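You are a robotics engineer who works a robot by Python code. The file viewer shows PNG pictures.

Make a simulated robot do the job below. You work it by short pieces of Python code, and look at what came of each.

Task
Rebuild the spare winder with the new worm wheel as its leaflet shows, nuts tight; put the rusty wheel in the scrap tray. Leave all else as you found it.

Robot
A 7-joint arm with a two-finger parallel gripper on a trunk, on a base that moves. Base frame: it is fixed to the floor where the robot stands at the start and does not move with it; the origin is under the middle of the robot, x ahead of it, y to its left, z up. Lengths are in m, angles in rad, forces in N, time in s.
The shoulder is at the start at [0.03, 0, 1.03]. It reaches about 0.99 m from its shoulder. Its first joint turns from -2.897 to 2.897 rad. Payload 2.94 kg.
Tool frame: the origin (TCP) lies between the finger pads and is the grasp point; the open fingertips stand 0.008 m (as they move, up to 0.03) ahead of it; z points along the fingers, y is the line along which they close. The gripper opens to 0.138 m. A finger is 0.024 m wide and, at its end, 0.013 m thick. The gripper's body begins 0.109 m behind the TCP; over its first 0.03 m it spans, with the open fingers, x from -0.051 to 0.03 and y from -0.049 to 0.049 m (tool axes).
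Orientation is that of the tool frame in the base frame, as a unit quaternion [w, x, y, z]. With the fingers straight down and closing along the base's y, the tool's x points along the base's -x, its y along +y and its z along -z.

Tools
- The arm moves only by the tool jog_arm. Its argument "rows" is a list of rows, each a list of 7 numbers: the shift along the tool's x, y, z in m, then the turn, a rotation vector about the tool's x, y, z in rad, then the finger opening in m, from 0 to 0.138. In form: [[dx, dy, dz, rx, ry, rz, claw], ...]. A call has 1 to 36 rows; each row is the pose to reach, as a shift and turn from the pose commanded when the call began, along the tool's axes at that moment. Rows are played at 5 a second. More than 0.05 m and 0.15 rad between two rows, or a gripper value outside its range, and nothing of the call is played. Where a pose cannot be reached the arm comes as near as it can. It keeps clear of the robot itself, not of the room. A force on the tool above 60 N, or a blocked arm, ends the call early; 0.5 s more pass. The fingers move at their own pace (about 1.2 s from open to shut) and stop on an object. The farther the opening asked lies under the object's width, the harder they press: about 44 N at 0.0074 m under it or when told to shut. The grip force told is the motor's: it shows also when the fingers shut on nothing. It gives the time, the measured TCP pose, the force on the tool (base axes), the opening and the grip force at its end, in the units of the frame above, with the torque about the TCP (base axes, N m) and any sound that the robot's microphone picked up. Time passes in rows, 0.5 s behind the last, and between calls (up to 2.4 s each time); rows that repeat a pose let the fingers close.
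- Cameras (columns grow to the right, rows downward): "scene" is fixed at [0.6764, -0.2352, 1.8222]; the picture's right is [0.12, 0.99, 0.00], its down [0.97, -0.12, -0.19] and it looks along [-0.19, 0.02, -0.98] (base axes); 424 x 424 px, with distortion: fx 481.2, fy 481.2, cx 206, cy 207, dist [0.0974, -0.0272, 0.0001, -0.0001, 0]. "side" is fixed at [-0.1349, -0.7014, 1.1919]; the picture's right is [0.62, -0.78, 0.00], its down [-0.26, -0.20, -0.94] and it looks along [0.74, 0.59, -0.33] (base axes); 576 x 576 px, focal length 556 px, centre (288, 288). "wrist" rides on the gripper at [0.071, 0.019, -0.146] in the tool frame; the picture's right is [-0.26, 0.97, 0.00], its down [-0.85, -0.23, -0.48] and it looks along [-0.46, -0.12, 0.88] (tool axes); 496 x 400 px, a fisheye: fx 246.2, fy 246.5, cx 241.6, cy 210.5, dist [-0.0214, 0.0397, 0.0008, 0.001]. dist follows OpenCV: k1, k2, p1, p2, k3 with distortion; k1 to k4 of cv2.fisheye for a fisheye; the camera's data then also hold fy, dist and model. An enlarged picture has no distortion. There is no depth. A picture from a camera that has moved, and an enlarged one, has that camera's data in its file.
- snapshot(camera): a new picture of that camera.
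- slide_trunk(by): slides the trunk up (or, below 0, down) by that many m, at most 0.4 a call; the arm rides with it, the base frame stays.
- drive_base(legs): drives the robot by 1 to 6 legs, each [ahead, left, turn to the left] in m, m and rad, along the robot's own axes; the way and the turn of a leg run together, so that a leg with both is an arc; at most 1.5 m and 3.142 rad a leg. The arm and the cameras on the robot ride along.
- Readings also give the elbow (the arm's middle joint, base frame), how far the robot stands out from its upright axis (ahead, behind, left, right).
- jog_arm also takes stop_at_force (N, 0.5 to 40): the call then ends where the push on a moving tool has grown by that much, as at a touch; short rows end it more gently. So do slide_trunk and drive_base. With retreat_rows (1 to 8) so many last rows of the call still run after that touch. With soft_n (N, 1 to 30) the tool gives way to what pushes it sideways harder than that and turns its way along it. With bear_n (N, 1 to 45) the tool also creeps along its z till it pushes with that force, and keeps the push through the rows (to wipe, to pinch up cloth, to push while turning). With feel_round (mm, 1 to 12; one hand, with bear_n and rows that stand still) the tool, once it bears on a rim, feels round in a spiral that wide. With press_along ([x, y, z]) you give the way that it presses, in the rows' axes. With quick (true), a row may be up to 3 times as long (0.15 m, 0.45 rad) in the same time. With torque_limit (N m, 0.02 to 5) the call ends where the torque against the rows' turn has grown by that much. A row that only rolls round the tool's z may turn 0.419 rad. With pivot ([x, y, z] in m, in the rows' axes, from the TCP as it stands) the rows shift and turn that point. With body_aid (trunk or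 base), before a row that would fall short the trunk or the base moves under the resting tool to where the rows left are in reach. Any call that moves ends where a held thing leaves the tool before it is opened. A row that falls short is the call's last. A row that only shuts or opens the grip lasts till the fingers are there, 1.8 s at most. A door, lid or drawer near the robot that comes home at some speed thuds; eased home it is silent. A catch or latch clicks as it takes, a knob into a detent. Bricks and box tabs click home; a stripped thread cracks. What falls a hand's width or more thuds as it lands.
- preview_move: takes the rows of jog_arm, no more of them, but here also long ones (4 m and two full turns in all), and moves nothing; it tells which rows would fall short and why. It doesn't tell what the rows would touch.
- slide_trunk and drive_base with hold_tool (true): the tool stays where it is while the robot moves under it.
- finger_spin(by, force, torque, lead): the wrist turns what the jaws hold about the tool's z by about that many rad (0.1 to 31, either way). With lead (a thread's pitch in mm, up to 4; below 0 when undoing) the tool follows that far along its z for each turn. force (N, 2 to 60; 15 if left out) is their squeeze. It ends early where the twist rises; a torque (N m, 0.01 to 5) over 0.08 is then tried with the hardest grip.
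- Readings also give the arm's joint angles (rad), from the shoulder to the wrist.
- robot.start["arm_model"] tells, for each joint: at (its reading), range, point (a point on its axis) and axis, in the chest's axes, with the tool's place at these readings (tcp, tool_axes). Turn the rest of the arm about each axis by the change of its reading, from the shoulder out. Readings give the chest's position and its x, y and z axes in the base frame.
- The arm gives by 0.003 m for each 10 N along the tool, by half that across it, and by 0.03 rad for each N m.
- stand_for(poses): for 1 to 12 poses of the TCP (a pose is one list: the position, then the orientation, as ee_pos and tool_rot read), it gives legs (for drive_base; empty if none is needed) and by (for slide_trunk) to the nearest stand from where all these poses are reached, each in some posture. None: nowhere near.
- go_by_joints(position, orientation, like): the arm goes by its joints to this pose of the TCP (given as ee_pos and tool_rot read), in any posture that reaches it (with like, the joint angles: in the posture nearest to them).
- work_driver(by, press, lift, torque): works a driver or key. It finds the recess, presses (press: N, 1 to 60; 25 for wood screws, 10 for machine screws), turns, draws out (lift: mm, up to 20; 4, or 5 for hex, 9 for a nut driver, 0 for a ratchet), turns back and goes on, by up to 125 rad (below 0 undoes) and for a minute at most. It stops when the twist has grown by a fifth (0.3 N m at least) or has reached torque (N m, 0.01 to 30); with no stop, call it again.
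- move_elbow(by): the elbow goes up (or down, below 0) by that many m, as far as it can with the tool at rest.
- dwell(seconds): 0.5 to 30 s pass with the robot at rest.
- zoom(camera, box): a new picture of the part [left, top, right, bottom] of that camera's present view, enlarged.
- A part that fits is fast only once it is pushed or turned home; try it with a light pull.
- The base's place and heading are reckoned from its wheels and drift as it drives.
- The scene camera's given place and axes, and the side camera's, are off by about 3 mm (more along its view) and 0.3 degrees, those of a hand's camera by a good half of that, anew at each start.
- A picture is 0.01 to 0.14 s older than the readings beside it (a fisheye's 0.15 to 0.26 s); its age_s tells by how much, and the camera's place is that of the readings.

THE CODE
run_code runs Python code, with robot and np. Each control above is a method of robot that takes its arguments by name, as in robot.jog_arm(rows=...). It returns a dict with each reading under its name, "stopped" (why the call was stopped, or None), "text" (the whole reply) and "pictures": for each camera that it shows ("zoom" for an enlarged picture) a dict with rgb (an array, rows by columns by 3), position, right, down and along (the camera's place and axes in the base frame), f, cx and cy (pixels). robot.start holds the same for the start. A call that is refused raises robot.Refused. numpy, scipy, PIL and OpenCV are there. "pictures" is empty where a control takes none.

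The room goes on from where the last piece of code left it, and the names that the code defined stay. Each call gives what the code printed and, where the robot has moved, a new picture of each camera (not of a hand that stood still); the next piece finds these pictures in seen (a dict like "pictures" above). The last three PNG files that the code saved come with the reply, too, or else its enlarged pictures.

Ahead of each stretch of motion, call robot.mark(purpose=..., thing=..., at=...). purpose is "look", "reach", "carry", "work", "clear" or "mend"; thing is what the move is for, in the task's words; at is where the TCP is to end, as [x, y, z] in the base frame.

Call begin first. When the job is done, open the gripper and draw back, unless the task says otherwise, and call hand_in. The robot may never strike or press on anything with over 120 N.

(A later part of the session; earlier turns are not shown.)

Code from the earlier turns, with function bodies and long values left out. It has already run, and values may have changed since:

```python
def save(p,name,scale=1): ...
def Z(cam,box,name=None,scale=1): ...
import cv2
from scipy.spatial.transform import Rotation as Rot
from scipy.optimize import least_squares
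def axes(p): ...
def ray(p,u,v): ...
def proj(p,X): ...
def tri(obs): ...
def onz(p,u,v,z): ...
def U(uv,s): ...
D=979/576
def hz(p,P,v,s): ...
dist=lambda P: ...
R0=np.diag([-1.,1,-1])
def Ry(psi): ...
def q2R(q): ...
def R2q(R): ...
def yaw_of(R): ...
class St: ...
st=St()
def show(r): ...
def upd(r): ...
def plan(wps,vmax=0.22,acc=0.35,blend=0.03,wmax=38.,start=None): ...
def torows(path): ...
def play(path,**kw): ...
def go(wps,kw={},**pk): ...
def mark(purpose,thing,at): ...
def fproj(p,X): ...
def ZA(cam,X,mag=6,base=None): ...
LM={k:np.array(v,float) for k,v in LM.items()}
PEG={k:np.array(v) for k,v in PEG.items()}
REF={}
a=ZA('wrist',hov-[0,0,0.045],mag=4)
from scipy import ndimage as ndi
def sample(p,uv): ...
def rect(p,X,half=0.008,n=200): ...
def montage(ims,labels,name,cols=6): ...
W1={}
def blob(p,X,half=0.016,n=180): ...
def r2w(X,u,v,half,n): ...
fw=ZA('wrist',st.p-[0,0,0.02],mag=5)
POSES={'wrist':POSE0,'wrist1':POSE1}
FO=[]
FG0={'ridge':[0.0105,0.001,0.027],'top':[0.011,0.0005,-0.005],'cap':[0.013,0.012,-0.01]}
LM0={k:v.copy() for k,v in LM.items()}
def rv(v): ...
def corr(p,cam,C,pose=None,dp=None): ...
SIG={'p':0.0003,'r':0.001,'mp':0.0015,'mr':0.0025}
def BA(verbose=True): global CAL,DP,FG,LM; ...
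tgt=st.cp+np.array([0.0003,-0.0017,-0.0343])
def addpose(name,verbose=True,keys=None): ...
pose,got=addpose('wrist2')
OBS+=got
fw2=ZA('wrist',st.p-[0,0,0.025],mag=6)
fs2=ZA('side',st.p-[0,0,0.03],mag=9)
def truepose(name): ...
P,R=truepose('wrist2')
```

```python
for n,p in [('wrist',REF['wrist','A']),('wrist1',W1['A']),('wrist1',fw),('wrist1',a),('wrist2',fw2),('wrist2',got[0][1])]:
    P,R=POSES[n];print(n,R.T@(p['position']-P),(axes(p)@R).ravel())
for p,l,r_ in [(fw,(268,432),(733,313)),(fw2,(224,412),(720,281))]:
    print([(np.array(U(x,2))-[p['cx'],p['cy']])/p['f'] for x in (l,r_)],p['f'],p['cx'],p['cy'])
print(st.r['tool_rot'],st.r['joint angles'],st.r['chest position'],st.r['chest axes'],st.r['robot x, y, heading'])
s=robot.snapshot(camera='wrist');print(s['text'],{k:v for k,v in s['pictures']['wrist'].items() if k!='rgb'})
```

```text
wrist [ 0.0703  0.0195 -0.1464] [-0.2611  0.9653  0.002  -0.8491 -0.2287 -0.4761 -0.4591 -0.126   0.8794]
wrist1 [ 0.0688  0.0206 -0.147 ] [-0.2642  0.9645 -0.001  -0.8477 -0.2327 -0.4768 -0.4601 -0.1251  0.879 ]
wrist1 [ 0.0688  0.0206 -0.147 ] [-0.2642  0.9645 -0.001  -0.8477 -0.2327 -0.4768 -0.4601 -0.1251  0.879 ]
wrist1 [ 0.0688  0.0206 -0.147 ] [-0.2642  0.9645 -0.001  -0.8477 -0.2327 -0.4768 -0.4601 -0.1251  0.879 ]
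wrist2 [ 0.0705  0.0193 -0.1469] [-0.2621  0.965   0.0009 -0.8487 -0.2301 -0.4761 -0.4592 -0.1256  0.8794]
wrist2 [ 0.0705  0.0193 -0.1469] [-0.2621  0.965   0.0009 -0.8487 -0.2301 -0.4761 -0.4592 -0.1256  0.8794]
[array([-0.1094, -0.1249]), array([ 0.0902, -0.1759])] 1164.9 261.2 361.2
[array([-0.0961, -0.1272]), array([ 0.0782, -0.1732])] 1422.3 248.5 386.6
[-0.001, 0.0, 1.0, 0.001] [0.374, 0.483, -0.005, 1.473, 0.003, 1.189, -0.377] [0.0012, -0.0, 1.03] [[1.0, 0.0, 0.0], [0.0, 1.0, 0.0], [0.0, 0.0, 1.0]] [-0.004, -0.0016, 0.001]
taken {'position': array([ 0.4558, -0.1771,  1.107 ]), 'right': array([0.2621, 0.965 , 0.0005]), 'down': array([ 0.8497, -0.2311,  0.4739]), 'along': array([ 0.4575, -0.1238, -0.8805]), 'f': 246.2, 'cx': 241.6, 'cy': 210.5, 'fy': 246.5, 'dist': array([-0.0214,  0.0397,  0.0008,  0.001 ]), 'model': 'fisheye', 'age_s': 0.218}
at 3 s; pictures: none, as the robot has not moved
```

```python
p0=REF['wrist','A'];MA=axes(p0)@R0;MP=np.array([0.0707,0.0193,-0.1464])
def campose(p):
    R=axes(p).T@MA;return np.array(p['position'])-R@MP,R
for n,p in [('wrist',p0),('wrist1',fw),('wrist2',fw2)]:
    POSES[n]=campose(p);print(n,POSES[n][0],Rot.from_matrix(POSES[n][1]@R0.T).as_rotvec())
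BA()
P,R=truepose('wrist2');print('A - ridge centre mm',(LM['A']-P-R@[0,0,FG['ridge'][2]])*1000, 'cmd',st.cp,'true',P)
```

```text
wrist [ 0.2848 -0.2112  1.0691] [0. 0. 0.]
wrist1 [ 0.528  -0.1938  0.9951] [ 0.0047  0.0005 -0.0032]
wrist2 [ 0.5262 -0.196   0.9604] [ 0.0031  0.0017 -0.0011]
cost 110.6 146
scene [ 2.7699 -1.3384 -1.4285] [-0.046   0.2068  0.0922]
side [-1.1281  1.5506  0.2891] [ 0.0518 -0.1469 -0.0119]
mount [ 0.2506 -0.6376 -0.2711] [0.0015 0.2884 0.0114]
wrist [-0.0347 -0.0954 -0.3692] [ 0.0962  0.0537 -0.0082]
wrist1 [-1.7296 -0.545   0.4135] [0.0583 0.4582 0.0539]
wrist2 [ 1.7279  0.6988 -0.0127] [-0.2376 -0.1778 -0.045 ]
w1 [ 0.4458 -0.2409  0.8842]
w2 [ 0.5005 -0.0877  0.8842]
w3 [ 0.5515 -0.2786  0.8842]
w4 [ 0.6063 -0.1254  0.8842]
s1 [ 0.4964 -0.0242  0.8691]
s2 [ 0.687  -0.0927  0.8691]
s3 [0.7783 0.1637 0.8691]
s4 [0.5885 0.234  0.8691]
A [ 0.5261 -0.1959  0.9394]
B [ 0.5194 -0.149   0.9393]
ridge [0.0113 0.0015 0.0283]
top [ 0.012   0.0019 -0.0038]
cap [ 0.0134  0.0142 -0.0077]
[('wrist1', 's2', [0.38, 0.24]), ('scene', 'A', [0.08, 0.26]), ('side', 'B', [0.32, -0.42]), ('wrist', 'B', [0.01, 0.29]), ('wrist1', 'A', [0.25, -0.42]), ('wrist1', 'B', [0.03, -0.43]), ('side', 's3', [-0.04, 0.32]), ('side', 's4', [-0.09, -0.63]), ('wrist2', 'A', [-0.31, 0.49]), ('wrist1', 'ridge', [0.27, 0.03]), ('side', 'ridge', [-0.35, 0.04]), ('side', 'ridge', [-0.28, 0.16]), ('side', 'ridge', [-0.81, 0.05]), ('side', 'top', [-0.52, -0.04]), ('side', 'top', [-0.39, 0.23]), ('side', 'top', [-0.19, -0.43]), ('side', 'cap', [-0.55, -0.12]), ('side', 'ridge', [0.76, -0.02]), ('side', 'top', [0.67, 0.76]), ('side', 'top', [0.35, -0.06]), ('side', 'top', [0.41, -0.2]), ('side', 'cap', [0.4, -0.06])]
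A - ridge centre mm [-1.8599 -0.5035  7.2736] cmd [ 0.527  -0.1965  0.9607] true [ 0.528  -0.1953  0.9604]
at 3 s; pictures: none, as the robot has not moved
```

```python
r=robot.dwell(seconds=0.5);upd(r)
fw3=ZA('wrist',np.array([0.526,-0.1961,0.9599])-[0,0,0.025],mag=6)
print(campose(fw3)[0],Rot.from_matrix(campose(fw3)[1]@R0.T).as_rotvec(),fw3['cx'],fw3['cy'],fw2['cx'],fw2['cy'])
g=lambda p:cv2.cvtColor(p['rgb'].astype(np.uint8),cv2.COLOR_RGB2GRAY).astype(np.float32)
print('nut shift px',cv2.phaseCorrelate(g(fw2)[20:330,150:340].copy(),g(fw3)[20:330,150:340].copy()))
pose,got3=addpose('wrist2')
for g2 in got:
    for g3 in got3:
        if g2[2]==g3[2]: print(g2[2],((g3[3]-[g3[1]['cx'],g3[1]['cy']])/g3[1]['f']-(g2[3]-[g2[1]['cx'],g2[1]['cy']])/g2[1]['f'])*1000,'mrad')
SIG.update(p=0.002,r=0.01);BA()
P,R=truepose('wrist2');print('A - ridge centre mm',(LM['A']-P-R@[0,0,FG['ridge'][2]])*1000, 'cmd',st.cp,'true',P)
```

```text
t 3.9 pos [0.5259, -0.196, 0.9602] yaw 0.00 lean [-0.002  0.002] F [-0.1, -1.0, 0.0] T [-0.02, -0.02, 0.02] op 0.0305 ff 0.0 stop None
   > mean force: [-0.26, -0.03, -0.17]
[ 0.5262 -0.1959  0.9606] [ 0.003   0.0015 -0.001 ] 248.5 386.6 248.5 386.6
nut shift px ((-0.385911253780165, 4.525959916734706), 0.9887270450592041)
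w1 [-2.518   1.1401] mrad
w2 [2.2845 1.1799] mrad
w3 [-1.5736  3.1964] mrad
w4 [0.9527 3.0654] mrad
s2 [1.2675 3.0996] mrad
s3 [4.6789 3.2745] mrad
cost 91.6 146
scene [ 2.3901 -1.2867 -1.6513] [-0.0427  0.2136  0.1206]
side [-0.7115  1.7688  0.5705] [ 0.0568 -0.1471  0.0089]
mount [ 0.6976 -0.6427 -0.2534] [0.0023 0.119  0.0167]
wrist [-0.0626 -0.3079 -0.5075] [0.1181 0.1964 0.0359]
wrist1 [-2.0302 -0.5739  0.6106] [0.0678 0.6427 0.0804]
wrist2 [1.36   0.7728 0.2079] [-0.2881 -0.0745 -0.0141]
w1 [ 0.4455 -0.2408  0.8848]
w2 [ 0.5001 -0.0878  0.8848]
w3 [ 0.5512 -0.2785  0.8848]
w4 [ 0.6058 -0.1254  0.8848]
s1 [ 0.496  -0.0244  0.8698]
s2 [ 0.6864 -0.0927  0.8698]
s3 [0.7775 0.1633 0.8698]
s4 [0.5879 0.2337 0.8698]
A [ 0.5257 -0.1959  0.9399]
B [ 0.5191 -0.1491  0.9398]
ridge [0.0113 0.0015 0.028 ]
top [ 0.0121  0.0019 -0.0041]
cap [ 0.0134  0.0141 -0.008 ]
[('wrist1', 's2', [0.43, 0.29]), ('side', 'B', [0.34, -0.39]), ('wrist', 'B', [0.03, 0.29]), ('wrist1', 'A', [0.26, -0.43]), ('wrist1', 'B', [0.03, -0.44]), ('side', 's3', [-0.03, 0.34]), ('side', 's4', [-0.1, -0.64]), ('wrist2', 's2', [-0.07, -0.25]), ('wrist2', 'A', [-0.36, 0.53]), ('side', 'ridge', [-0.35, 0.01]), ('side', 'ridge', [-0.26, 0.2]), ('side', 'ridge', [-0.78, 0.03]), ('side', 'top', [-0.49, -0.06]), ('side', 'top', [-0.26, 0.25]), ('side', 'top', [-0.14, -0.45]), ('side', 'cap', [-0.49, -0.13]), ('side', 'ridge', [0.69, -0.01]), ('side', 'top', [0.57, 0.78]), ('side', 'top', [0.35, -0.03]), ('side', 'top', [0.33, -0.21]), ('side', 'cap', [0.31, -0.08])]
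A - ridge centre mm [-1.8313 -0.5576  7.2597] cmd [ 0.527  -0.1965  0.9607] true [ 0.5276 -0.1953  0.9606]
at 4 s; pictures: scene, wrist, side, lm.png
```

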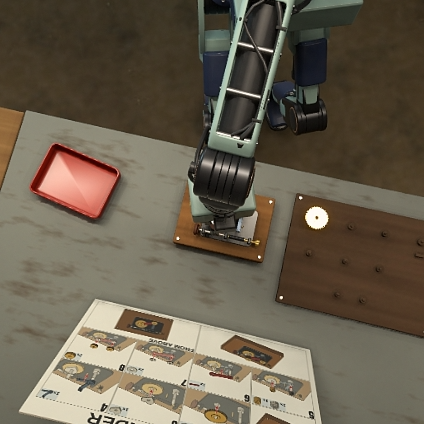

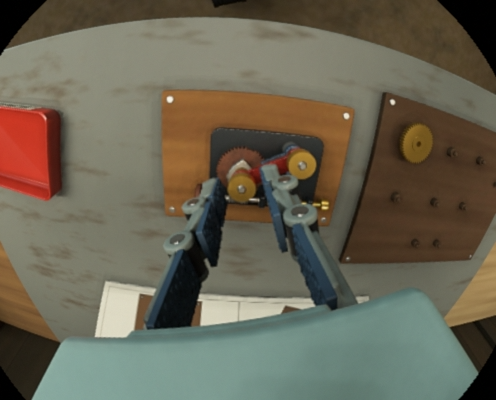

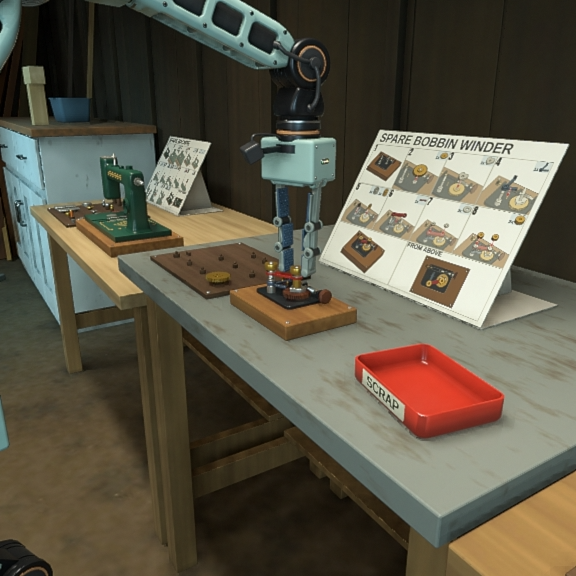

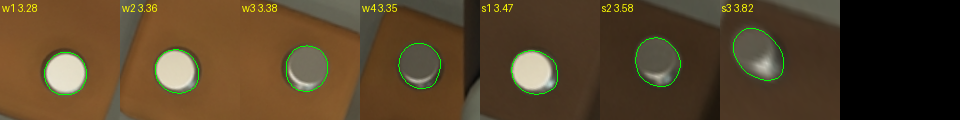

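```python
OBS=[o for o in OBS if o[0] not in('wrist1','wrist2')]+got3
FO=[f for f in FO if f[0]=='wrist2']
del POSES['wrist1'];POSES['wrist2']=campose(fw3)
OBS.append(('wrist2',fw3,'A',np.array(U((504,517),2))+[-0.39,4.53]))
wB=ZA('wrist',LM['B'])
fs3=ZA('side',np.array([0.526,-0.1961,0.9599])-[0,0,0.03],mag=9)
print('finger shift side',cv2.phaseCorrelate(g(fs2)[20:300,80:520].copy(),g(fs3)[20:300,80:520].copy()),fs2['cx'],fs3['cx'],fs2['cy'],fs3['cy'])
save(wB,'a.png',2);save(fs3,'b.png',1.7)
```

```text
finger shift side ((-0.5050672062001809, -0.8771669006792422), 0.883328313709777) 216.0 216.0 441.0 441.0
at 4 s; pictures: a.png, b.png
```

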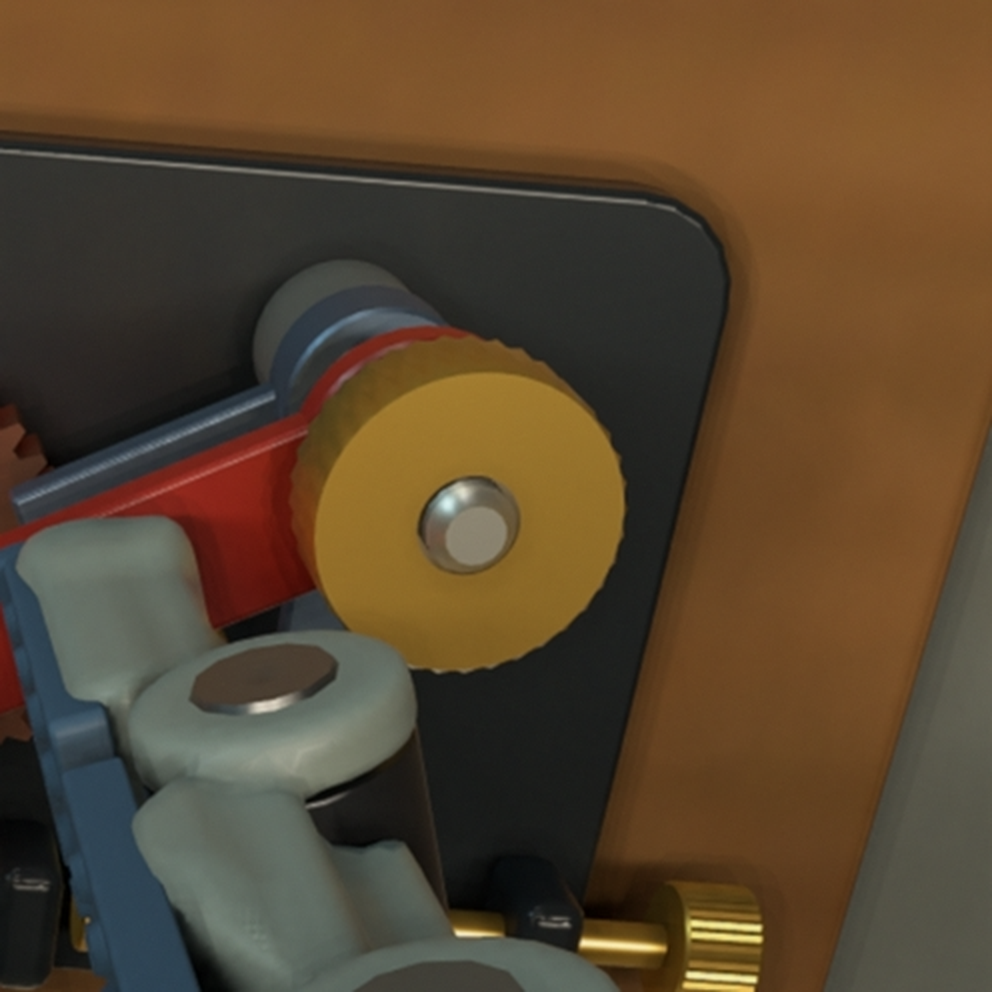

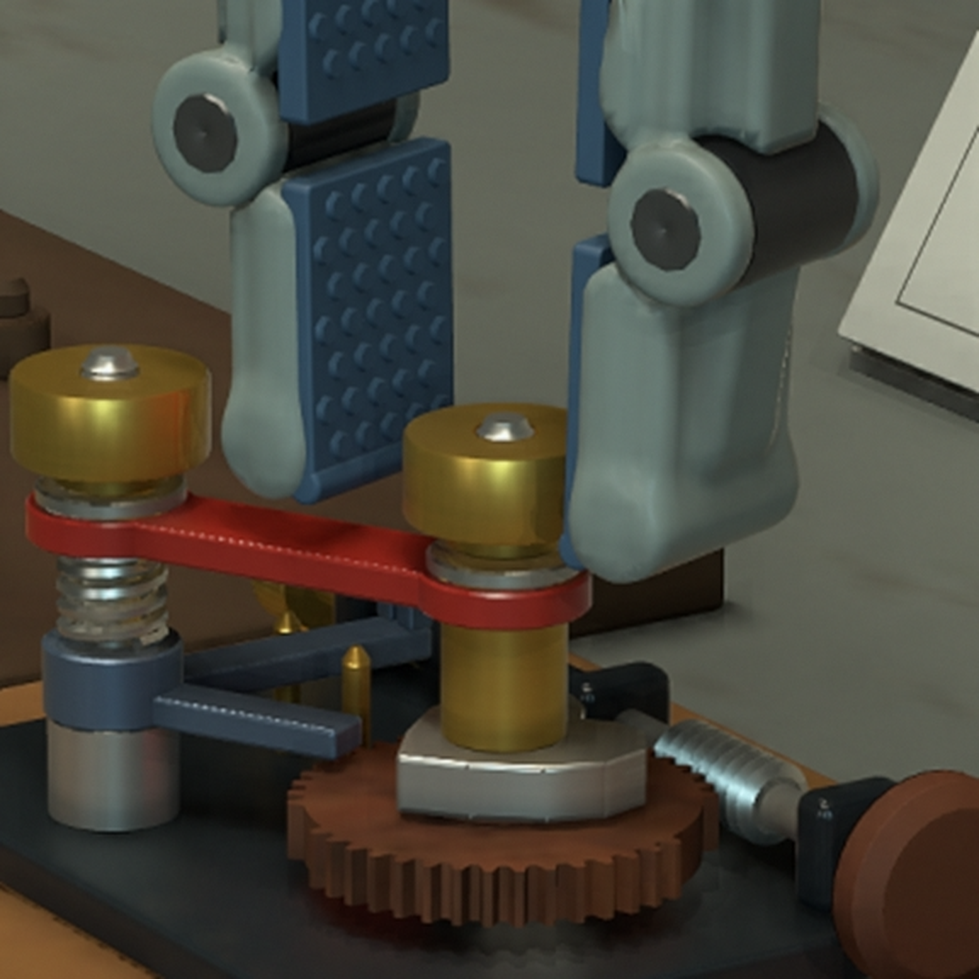

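```python
FO=[f if f[0]!='side' else f[:7]+(np.array(f[7])+[-0.6,-1.1],) for f in FO]
FO=[f for f in FO]
for ft,sx,sy,uv in [('ridge',1,-1,(224,412)),('ridge',-1,-1,(323,708)),('ridge',1,1,(720,281)),('top',1,-1,(163,612)),('top',1,1,(765,460))]: pass
print([(f[0],f[3]) for f in FO])
FO.append(('wrist2','wrist2',wB,'cap',1,1,0.0305,U((264,676),2)))
for ft,sx,sy,uv in [('ridge',1,1,(309,489)),('ridge',1,-1,(576,551)),('top',1,1,(302,180)),('top',-1,1,(449,140)),('top',1,-1,(574,246)),('cap',1,1,(205,133)),('cap',1,-1,(666,229))]: FO.append(('side','wrist2',fs3,ft,sx,sy,0.0305,U(uv,D)))
OBS.append(('wrist2',wB,'B',U((469,521),2)))
OBS=[o for o in OBS if not(o[0]=='side' and o[2] in('A','B'))]
OBS+=[('side',fs3,'A',U((505,432),D)),('side',fs3,'B',U((110,368),D))]
SIG.update(p=0.001,r=0.004);BA()
P,R=truepose('wrist2');print('A - ridge centre mm',(LM['A']-P-R@[0,0,FG['ridge'][2]])*1000, 'cmd',st.cp,'true',P,'ee',st.p)
```

```text
[('wrist2', 'ridge'), ('wrist2', 'ridge'), ('wrist2', 'ridge'), ('wrist2', 'top'), ('wrist2', 'top')]
cost 20.8 104
scene [ 0.1734 -0.7993 -0.7755] [-0.1257  0.0924  0.0694]
side [0.4335 2.1155 0.8907] [ 0.1189 -0.1231 -0.0299]
mount [-0.2102 -0.887   0.1564] [0.0055 0.1043 0.1184]
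wrist [-0.8195  0.0263  0.1049] [0.0366 0.1041 0.0479]
wrist2 [ 0.762  -0.1308 -0.1682] [0.0026 0.0886 0.053 ]
w1 [ 0.4455 -0.2415  0.886 ]
w2 [ 0.5001 -0.0887  0.886 ]
w3 [ 0.551  -0.2791  0.886 ]
w4 [ 0.6058 -0.1264  0.886 ]
s1 [ 0.4961 -0.0255  0.871 ]
s2 [ 0.6865 -0.0937  0.871 ]
s3 [0.7787 0.1633 0.871 ]
s4 [0.5879 0.2314 0.871 ]
A [ 0.5255 -0.1965  0.941 ]
B [ 0.5187 -0.1497  0.941 ]
ridge [0.0111 0.0014 0.0264]
top [ 0.012   0.0017 -0.0057]
cap [ 0.0132  0.0138 -0.0095]
[('wrist', 'A', [-0.02, -0.3]), ('wrist2', 'ridge', [0.36, -0.04]), ('side', 'ridge', [0.33, -0.03]), ('side', 'ridge', [-0.34, -0.02]), ('side', 'top', [0.32, 0.64]), ('side', 'top', [-0.02, -0.27])]
A - ridge centre mm [-1.379  -0.5453  7.0156] cmd [ 0.527  -0.1965  0.9607] true [ 0.5269 -0.1961  0.9605] ee [ 0.5259 -0.196   0.9602]
at 4 s; pictures: none, as the robot has not moved
```

```python
tgt=st.cp+np.array([-0.0013,-0.0005,0.0])
mark('work','nut on the wheel post',tgt)
play([(tgt,0,0.026)])
r=robot.finger_spin(by=-12.57,force=15,torque=0.6,lead=-1.0);upd(r);print(r['text'])
fs4=ZA('side',np.array([0.526,-0.1961,0.9599])-[0,0,0.03],mag=9);save(fs4,'b.png',1.7)
save(ZA('wrist',st.p-[0,0,0.025]),'a.png',2)
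```

```text
t 4.5 pos [0.5246, -0.1965, 0.9609] yaw 0.00 lean [-0.002  0.002] F [-0.7, 0.4, -0.2] T [-0.02, 0.03, 0.0] op 0.0254 ff 0.0 stop None
   > joints allow a turn about the tool's z of: [4.014, -3.316]
   rows 1 measured-commanded mm [-1.11  0.53  0.2 ]
t 59.6 pos [0.5243, -0.1961, 0.9628] yaw 0.12 lean [-0.008  0.01 ] F [0.7, 0.4, -0.2] T [0.01, 0.0, -0.04] op 0.0315 ff 0.1 stop None
   > mean force: [-0.36, 0.11, -0.12]
   > fingers rolled: -12.566
   > strokes: 6
time_s: 59.6
ee_pos: [0.5243, -0.1961, 0.9628]
tool_rot: [-0.004, -0.001, 1.0, 0.005]
force: [0.7, 0.4, -0.2]
mean force: [-0.36, 0.11, -0.12]
ft_torque: [0.01, 0.0, -0.04]
opening: 0.0315
finger_force: 0.1
joint angles: [0.515, 0.49, 0.192, 1.464, -0.093, 1.208, -0.316]
elbow: [0.2061, -0.0929, 1.3315]
trunk travel left (down, up): [-0.25, 0.204]
robot x, y, heading: [-0.004, -0.0016, 0.001]
stands out: [0.578, 0.283, 0.283, 0.283]
chest position: [0.0012, -0.0, 1.03]
chest axes: [[1.0, 0.0, 0.0], [0.0, 1.0, 0.0], [0.0, 0.0, 1.0]]
fingers rolled: -12.566
strokes: 6
at 60 s; pictures: scene, wrist, side, b.png, a.png
```

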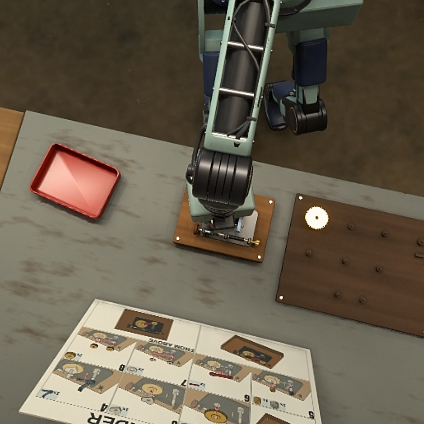

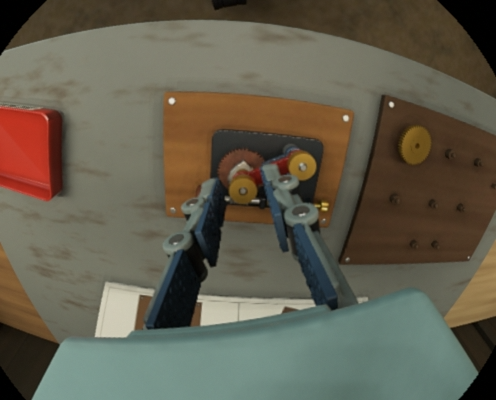

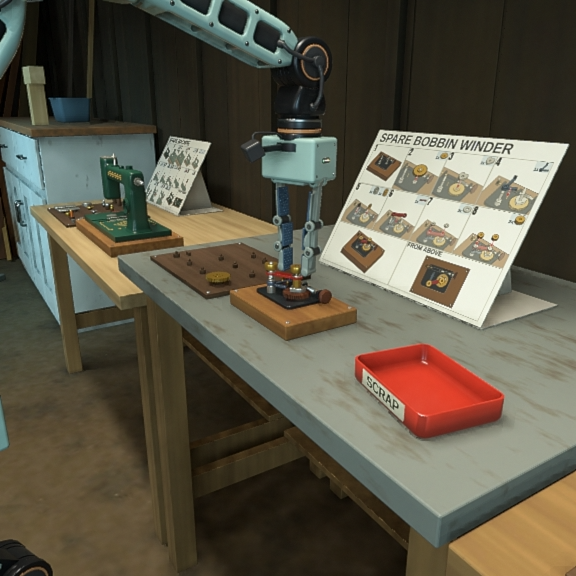

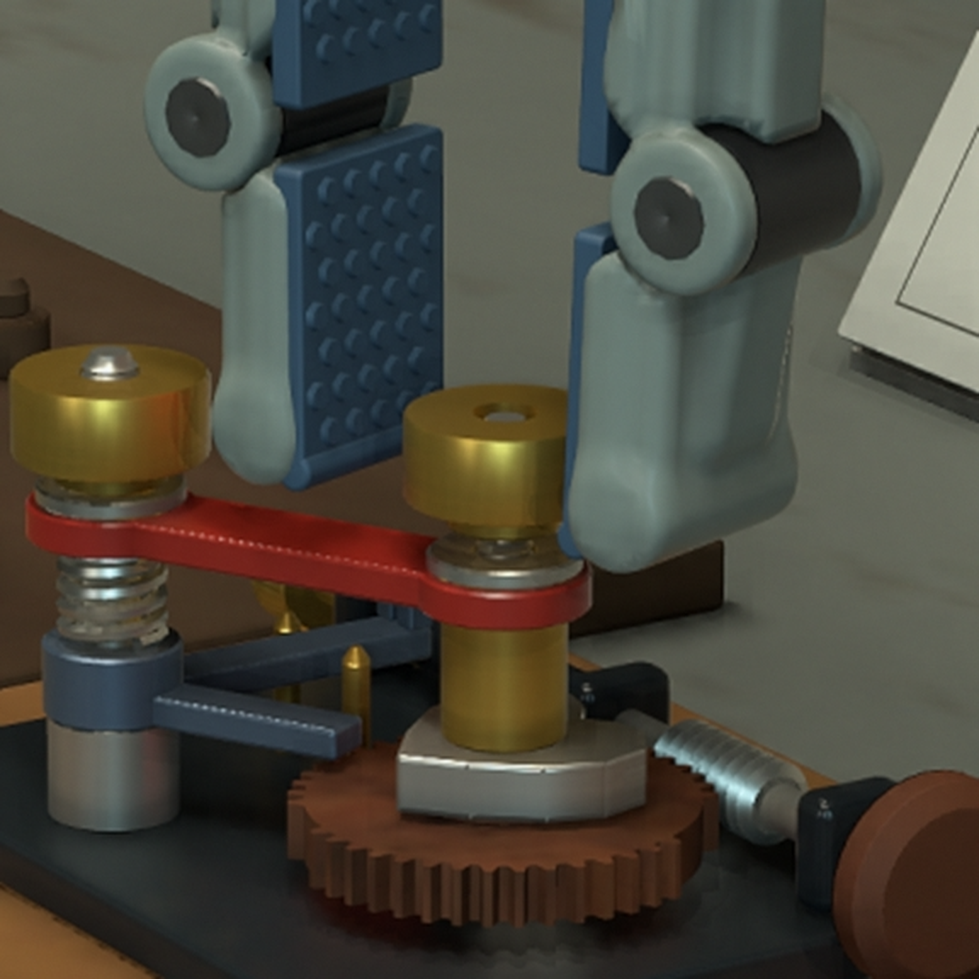

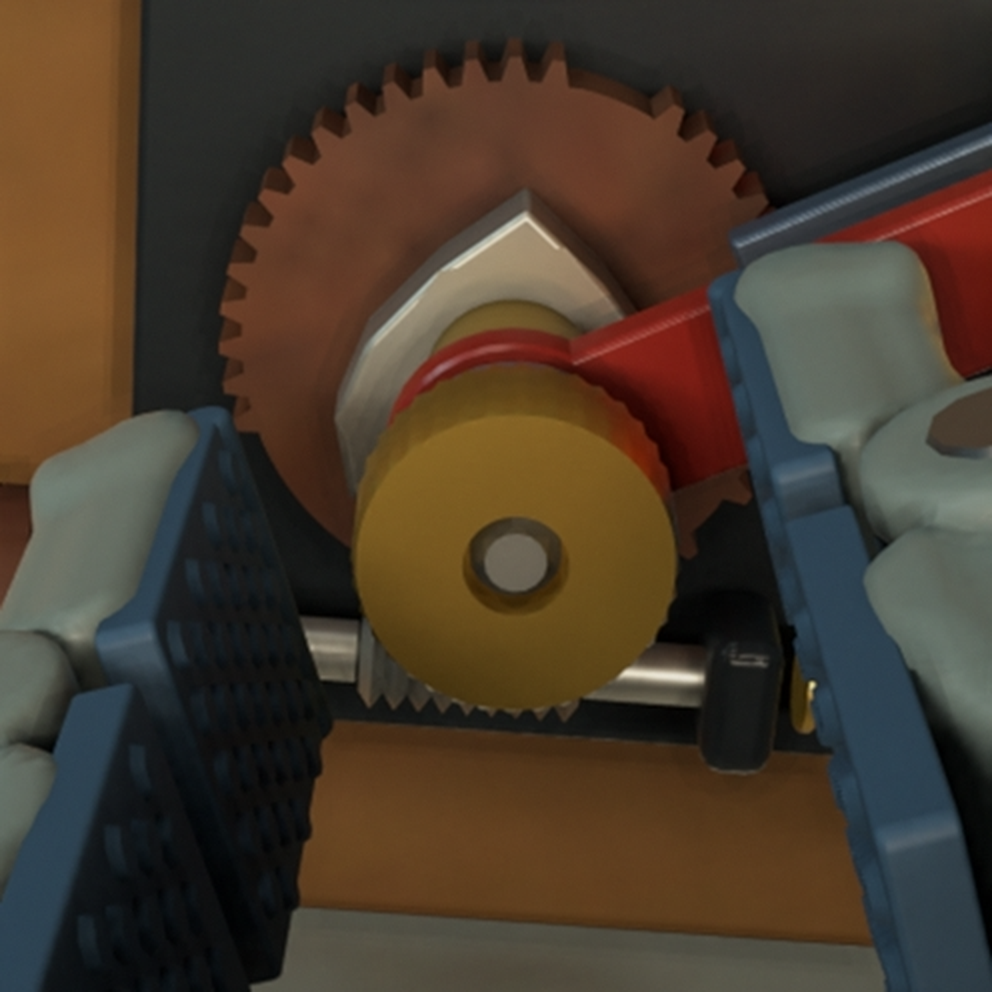

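```python
import time
t0=time.time()
r=robot.finger_spin(by=-31,force=15,lead=-1.0);upd(r);print(time.time()-t0)
fs4=ZA('side',np.array([0.526,-0.1961,0.9599])-[0,0,0.03],mag=9);save(fs4,'b.png',1.7)
save(ZA('wrist',st.p-[0,0,0.025]),'a.png',2)
```

```text
t 115.9 pos [0.5253, -0.1962, 0.9701] yaw 170.94 lean [-0.0132  0.0111] F [-0.2, 0.1, -0.2] T [0.01, 0.02, 0.01] op 0.0204 ff 43.7 stop it has come off its thread and is still held
   > fingers rolled: -15.533
   > strokes: 6
   > stopped: it has come off its thread and is still held
35.261576414108276
at 116 s; pictures: scene, wrist, side, b.png, a.png
```

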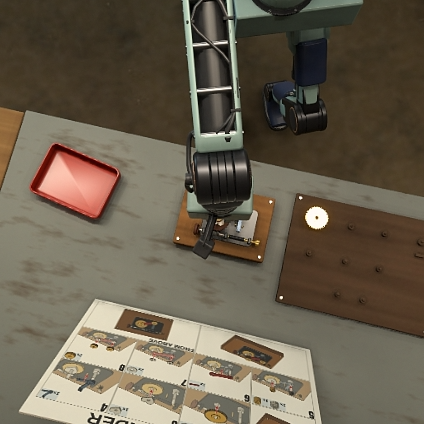

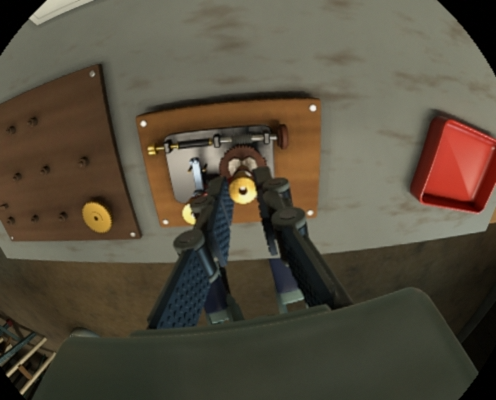

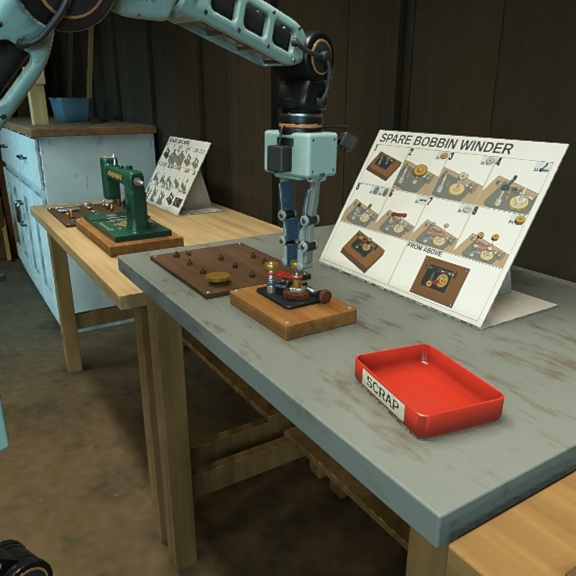

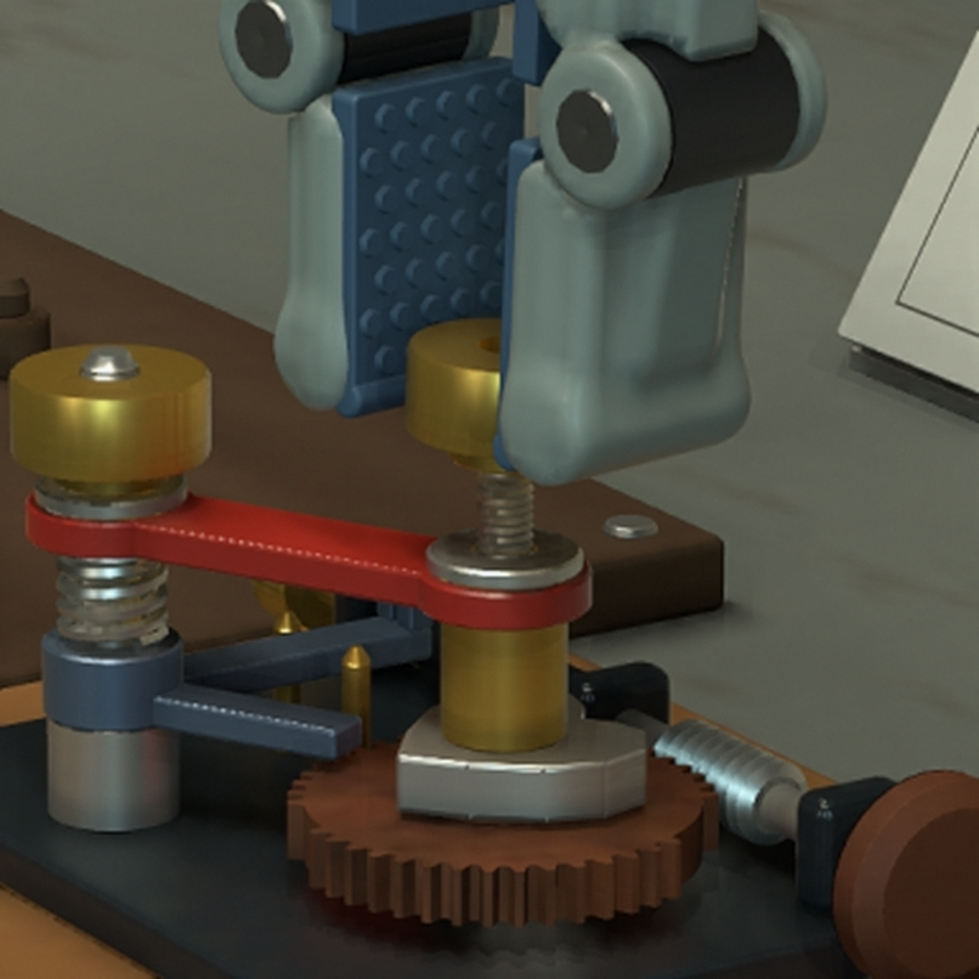

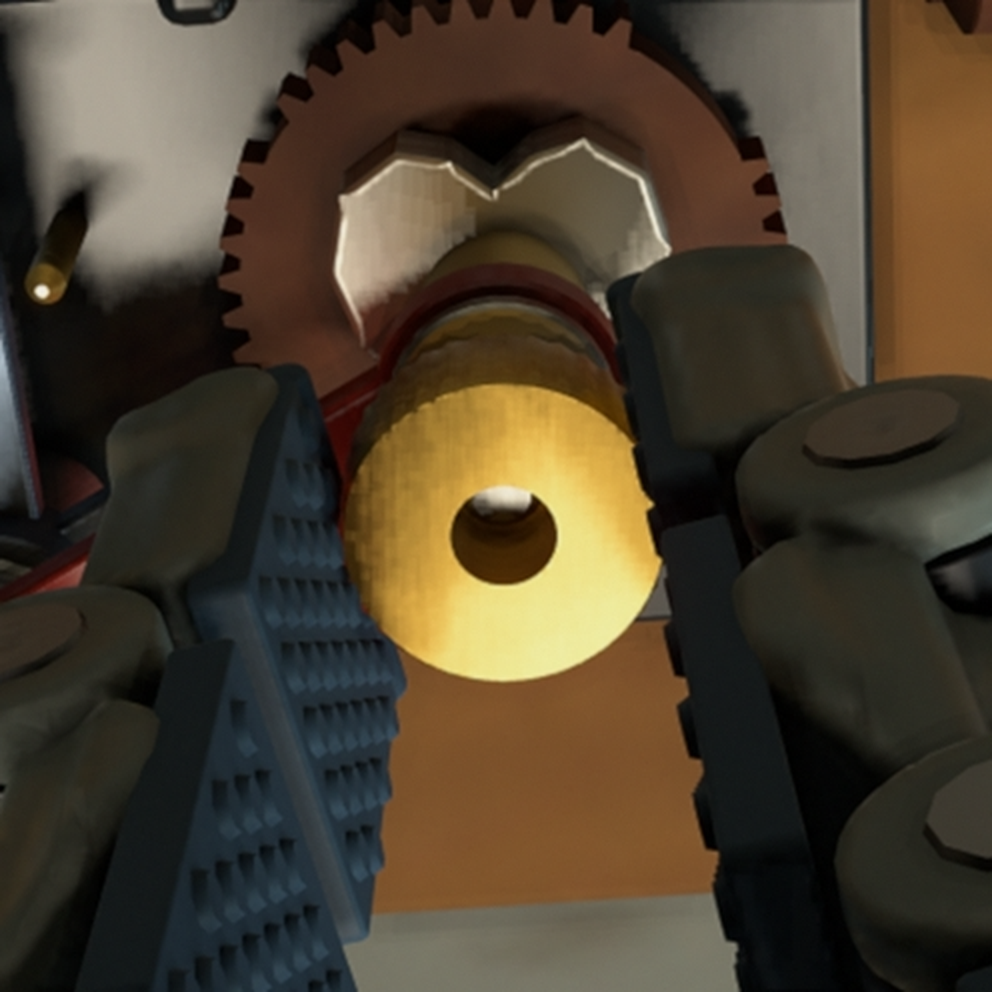

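```python
def addpose(name,verbose=True,keys=None):
    base=robot.snapshot(camera='wrist')['pictures']['wrist'];pose=campose(base)
    ims=[];ls=[];got=[]
    for k in keys or ['w1','w2','w3','w4','s1','s2','s3','s4']:
        u,v=fproj(base,LM[k])
        if not(15<u<480 and 15<v<330): continue
        p=ZA('wrist',LM[k],base=base);q=corr(p,'w',CAL,pose)
        res,im,m=blob(q,LM[k],half=0.010,n=130)
        im=im.copy();im[m^ndi.binary_erosion(m)]=[0,255,0];ims.append(im);ls.append(k+(' %.2f'%(res[1]*1000) if res else ''))
        if res and 0.0031<res[1]<0.0042 and np.linalg.norm(res[0]-LM[k])<0.005: got.append((name,p,k,proj(q,res[0])))
    if verbose: montage(ims,ls,'lm.png',cols=8)
    return pose,got
pose,got=addpose('wrist3');POSES['wrist3']=pose;OBS+=got;print([g_[2] for g_ in got])
fw4=ZA('wrist',st.p-[0,0,0.025]);
for ft,sx,sy,uv in [('ridge',1,1,(625,296)),('ridge',1,-1,(292,383)),('ridge',-1,-1,(388,680)),('top',1,-1,(245,597)),('cap',1,1,(881,425))]: FO.append(('wrist3','wrist3',fw4,ft,sx,sy,0.0204,U(uv,2)))
for ft,sx,sy,uv in [('ridge',-1,-1,(352,402)),('ridge',-1,1,(508,452)),('cap',-1,-1,(262,40)),('cap',-1,1,(585,130))]: FO.append(('side','wrist3',fs4,ft,sx,sy,0.0204,U(uv,D)))
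BA()
P,R=truepose('wrist3');print('A - ridge centre mm',(LM['A']-P-R@[0,0,FG['ridge'][2]])*1000,'true',P,'ee',st.p,'lean',R[:2,2],st.r['joint angles'],st.r['elbow'])
ims=[];ls=[]
for k,X in PEG.items():
    if k=='p3':continue
    X=X+[-0.001,-0.002,0.005];p=ZA('wrist',X);q=corr(p,'wrist3',CAL,POSES['wrist3'],DP['wrist3']);im,_=rect(q,X,0.015,240);ims.append(im*1.8);ls.append(k)
montage(ims,ls,'a.png',cols=4)
```

```text
['w1', 'w2', 'w3', 'w4', 's1', 's2']
cost 45.4 134
scene [-0.3874 -0.5021 -1.0891] [-0.1365  0.0641  0.0536]
side [1.0313 3.1326 0.8229] [ 0.1225 -0.1421 -0.0532]
mount [-0.3484 -0.8406  0.104 ] [0.0101 0.1291 0.1405]
wrist [-0.5252  0.2379  0.0206] [0.0414 0.0412 0.0478]
wrist2 [ 0.7646 -0.0403 -0.0141] [ 0.021  -0.0005  0.0555]
wrist3 [-0.2581 -0.4291 -0.0346] [-0.0153 -0.0335  0.1022]
w1 [ 0.4456 -0.2412  0.8866]
w2 [ 0.5003 -0.0887  0.8866]
w3 [ 0.5511 -0.2789  0.8866]
w4 [ 0.6059 -0.1263  0.8866]
s1 [ 0.4963 -0.0256  0.8717]
s2 [ 0.6864 -0.0938  0.8716]
s3 [0.7789 0.1633 0.8717]
s4 [0.588  0.2309 0.8716]
A [ 0.5255 -0.1964  0.9415]
B [ 0.5187 -0.1496  0.9415]
ridge [0.0111 0.0012 0.026 ]
top [ 0.0118  0.0016 -0.006 ]
cap [ 0.0132  0.0135 -0.0099]
[('wrist', 'A', [-0.02, -0.31]), ('side', 's2', [0.26, -0.0]), ('side', 's3', [-0.29, -0.0]), ('wrist2', 'cap', [-0.25, 0.15]), ('side', 'ridge', [0.55, -0.11]), ('side', 'ridge', [-0.48, -0.17]), ('side', 'top', [0.48, 0.63]), ('side', 'top', [0.0, -0.3]), ('side', 'cap', [-0.26, -0.08]), ('wrist3', 'ridge', [0.46, -0.31]), ('wrist3', 'ridge', [-0.26, -0.17]), ('wrist3', 'top', [-0.37, -0.9]), ('wrist3', 'cap', [0.3, -0.14])]
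A - ridge centre mm [-0.5203  0.2404 -2.5771] true [ 0.5263 -0.1969  0.9701] ee [ 0.5253 -0.1962  0.9701] lean [-0.013   0.0115] [0.962, 0.639, 0.899, 1.442, -0.494, 1.316, -3.012] [0.185, -0.1762, 1.3039]
at 116 s; pictures: lm.png, a.png
```

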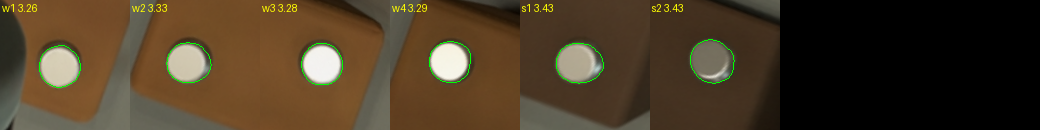

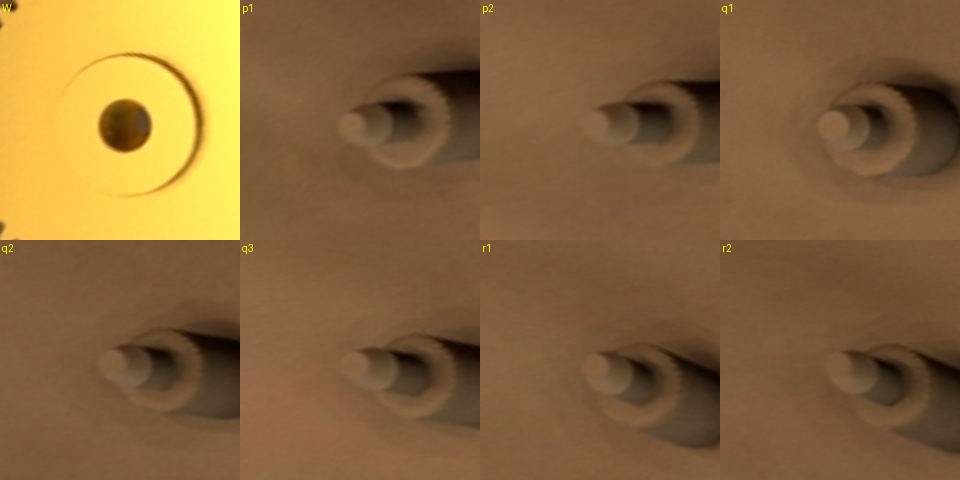

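```python
RZ=FG['ridge'][2]; TIP=RZ+0.0016
NP=[3]
def locate(keys=None,keep=True,verbose=True,rebase=True):
    """true pose of the hand from the screw heads in the wrist picture"""
    NP[0]+=1;name='wrist%d'%NP[0]
    pose,got=addpose(name,False,keys)
    def res(x):
        r=list(x[:3]/0.001)+list(x[3:]/0.003)
        for _,p,k,uv in got:
            q=corr(p,name,CAL,pose,x);d=(LM[k]-q['position'])@q['along'];r+=list((proj(q,LM[k])-uv)/q['f']*d/(0.00008+0.00015*d))
        return np.array(r)
    s=least_squares(res,np.zeros(6),x_scale=0.001,loss='soft_l1',f_scale=1.5)
    good=[g_ for i,g_ in enumerate(got) if np.abs(s.fun[6+2*i:8+2*i]).max()<4]
    st.name=name;st.pose=pose;st.dp=s.x
    if keep: POSES[name]=pose;OBS.extend(good);DP[name]=s.x
    P=pose[0]+s.x[:3];R=rv(s.x[3:])@pose[1]
    if verbose: print('locate',[g_[2] for g_ in good],'of',len(got),'rms %.2f'%np.sqrt(np.mean(s.fun[6:]**2)),'true',P,'yaw %.2f'%yaw_of(R),'lean',R[:2,2],'true-cmd',np.round((P-st.cp)*1000,2),'true-ee',np.round((P-st.p)*1000,2))
    st.P=P;st.RT=R
    if rebase: st.cp=P.copy();st.R=R.copy()
    return P,R
def WZ(X,mag=6): return corr(ZA('wrist',X,mag),'w',CAL,st.pose,st.dp)
def SZ_(X,mag=9): return corr(ZA('side',X,mag),'side',CAL)
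def CZ(X,mag=6): return corr(ZA('scene',X,mag),'scene',CAL)
def torows(path):
    y0=yaw_of(st.R);tilt=Rot.from_matrix(st.R@Ry(y0).T).as_rotvec();n=len(path);rows=[]
    for i,(p,y,o) in enumerate(path):
        f=max(0.,1-(i+1)/max(1,min(n,8)))
        rows.append([*map(float,st.R.T@(p-st.cp)),*map(float,Rot.from_matrix(st.R.T@rv(tilt*f)@Ry(y)).as_rotvec()),float(np.clip(o,0,0.138))])
    return rows
def go(wps,kw={},settle=0,**pk):
    path=plan(wps,**pk);return play(path+[path[-1]]*settle,**kw)
def wait(s=0.5):
    r=robot.dwell(seconds=s);upd(r);return r
ZB=LM['s1'][2]-0.0006   # board top
NUTA=np.array([0.645,-0.053])
st.cp,st.R=truepose('wrist3');st.op=0.0
nut_drop=0.0325
tgt=np.r_[NUTA,ZB+nut_drop+0.006]
mark('carry','nut from the wheel post',tgt)
y=yaw_of(st.R)
r=go([([st.cp[0],st.cp[1],0.997],y,0,0.06),([NUTA[0],NUTA[1],0.985],90,0),(tgt,85,0,0.12)],blend=[0.015,0.04],settle=2)
locate()
save(SZ_(st.P-[0,0,0.03]),'b.png',1.5);save(WZ(st.P-[0,0,0.025]),'a.png',1.5)
```

```text
t 120.1 pos [0.6449, -0.0513, 0.9095] yaw 85.38 lean [0. 0.] F [-0.6, 0.6, 0.1] T [-0.01, 0.01, -0.01] op 0.0204 ff 43.9 stop None
   > mean force: [0.19, 0.01, -0.73]
   > joints allow a turn about the tool's z of: [4.887, -1.92]
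   rows 19 measured-commanded mm [-0.1   1.7  -0.05]
locate ['w2', 'w4', 's1', 's2'] of 4 rms 0.36 true [ 0.6448 -0.0532  0.9091] yaw 85.30 lean [-0.001  -0.0007] true-cmd [-0.2  -0.2  -0.41] true-ee [-0.1  -1.9  -0.36]
at 120 s; pictures: scene, wrist, side, b.png, a.png
```

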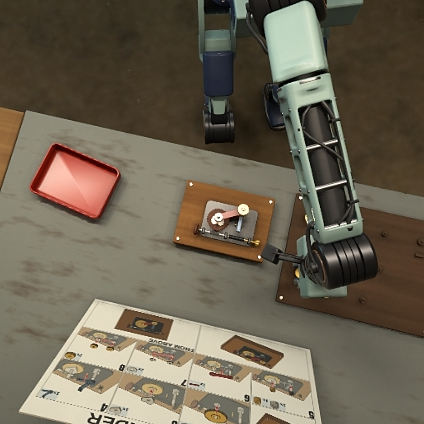

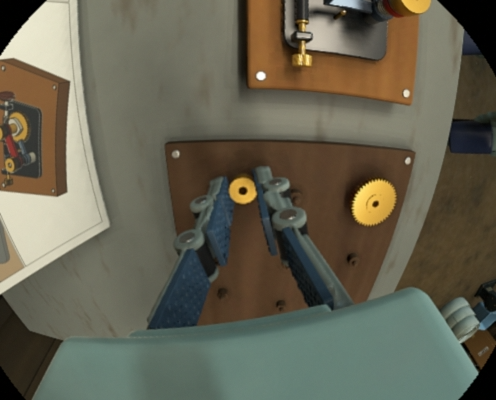

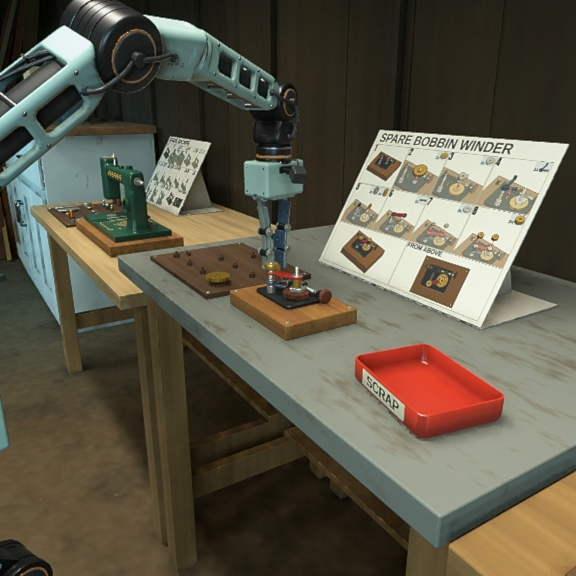

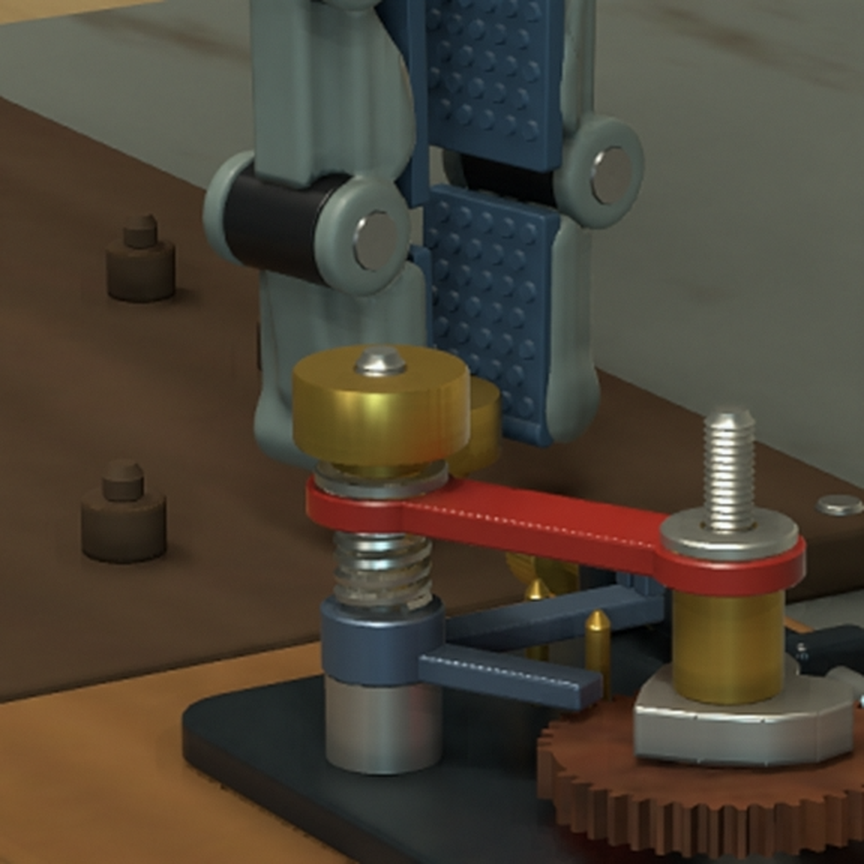

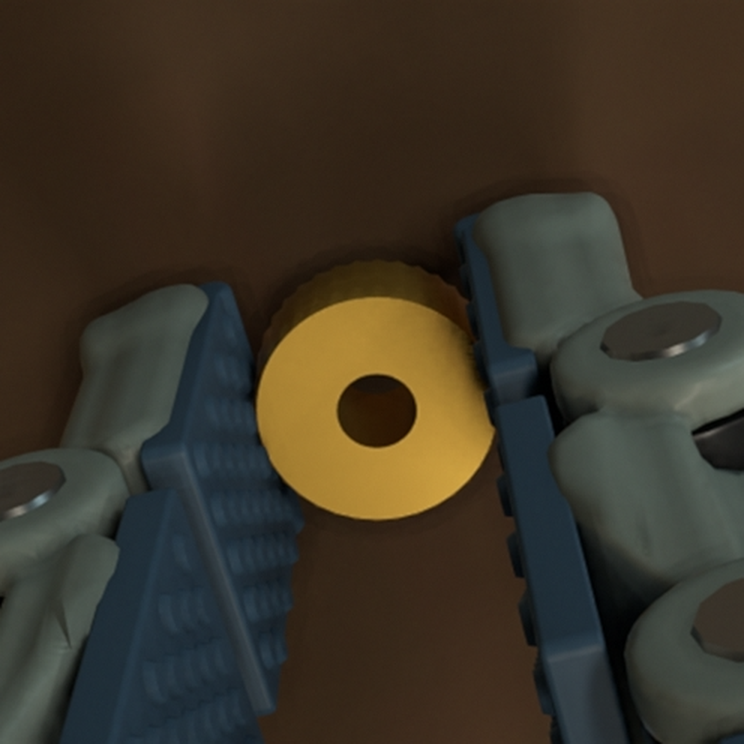

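```python
def line(p1,step,yaw=None,op=None):
    p0=st.cp.copy();p1=np.array(p1,float);n=max(1,int(np.ceil(np.linalg.norm(p1-p0)/step)))
    return [(p0+(p1-p0)*(i+1)/n,yaw_of(st.R) if yaw is None else yaw,st.op if op is None else op) for i in range(n)]
mark('carry','nut from the wheel post',st.cp-[0,0,0.006])
path=line(st.cp-[0,0,0.003],0.003);p_=path[-1]
path+=[(p_[0]-[0,0,0.001*i],p_[1],p_[2]) for i in range(1,7)]
r=play(path,stop_at_force=3)
locate()
```

```text
t 121.9 pos [0.6445, -0.0529, 0.9017] yaw 85.38 lean [0. 0.] F [-0.3, -0.6, 1.7] T [0.02, 0.01, 0.0] op 0.0204 ff 43.8 stop None
   > joints allow a turn about the tool's z of: [4.887, -1.92]
   rows 8 measured-commanded mm [-0.3   0.3   1.56]
locate ['w2', 'w4', 's1', 's2'] of 4 rms 0.26 true [ 0.6446 -0.053   0.9021] yaw 85.33 lean [-0.0032 -0.0003] true-cmd [-0.2   0.18  2.01] true-ee [ 0.1  -0.12  0.45]
at 122 s; pictures: scene, wrist, side, 198_zoom.png, 199_zoom.png, 200_zoom.png
```

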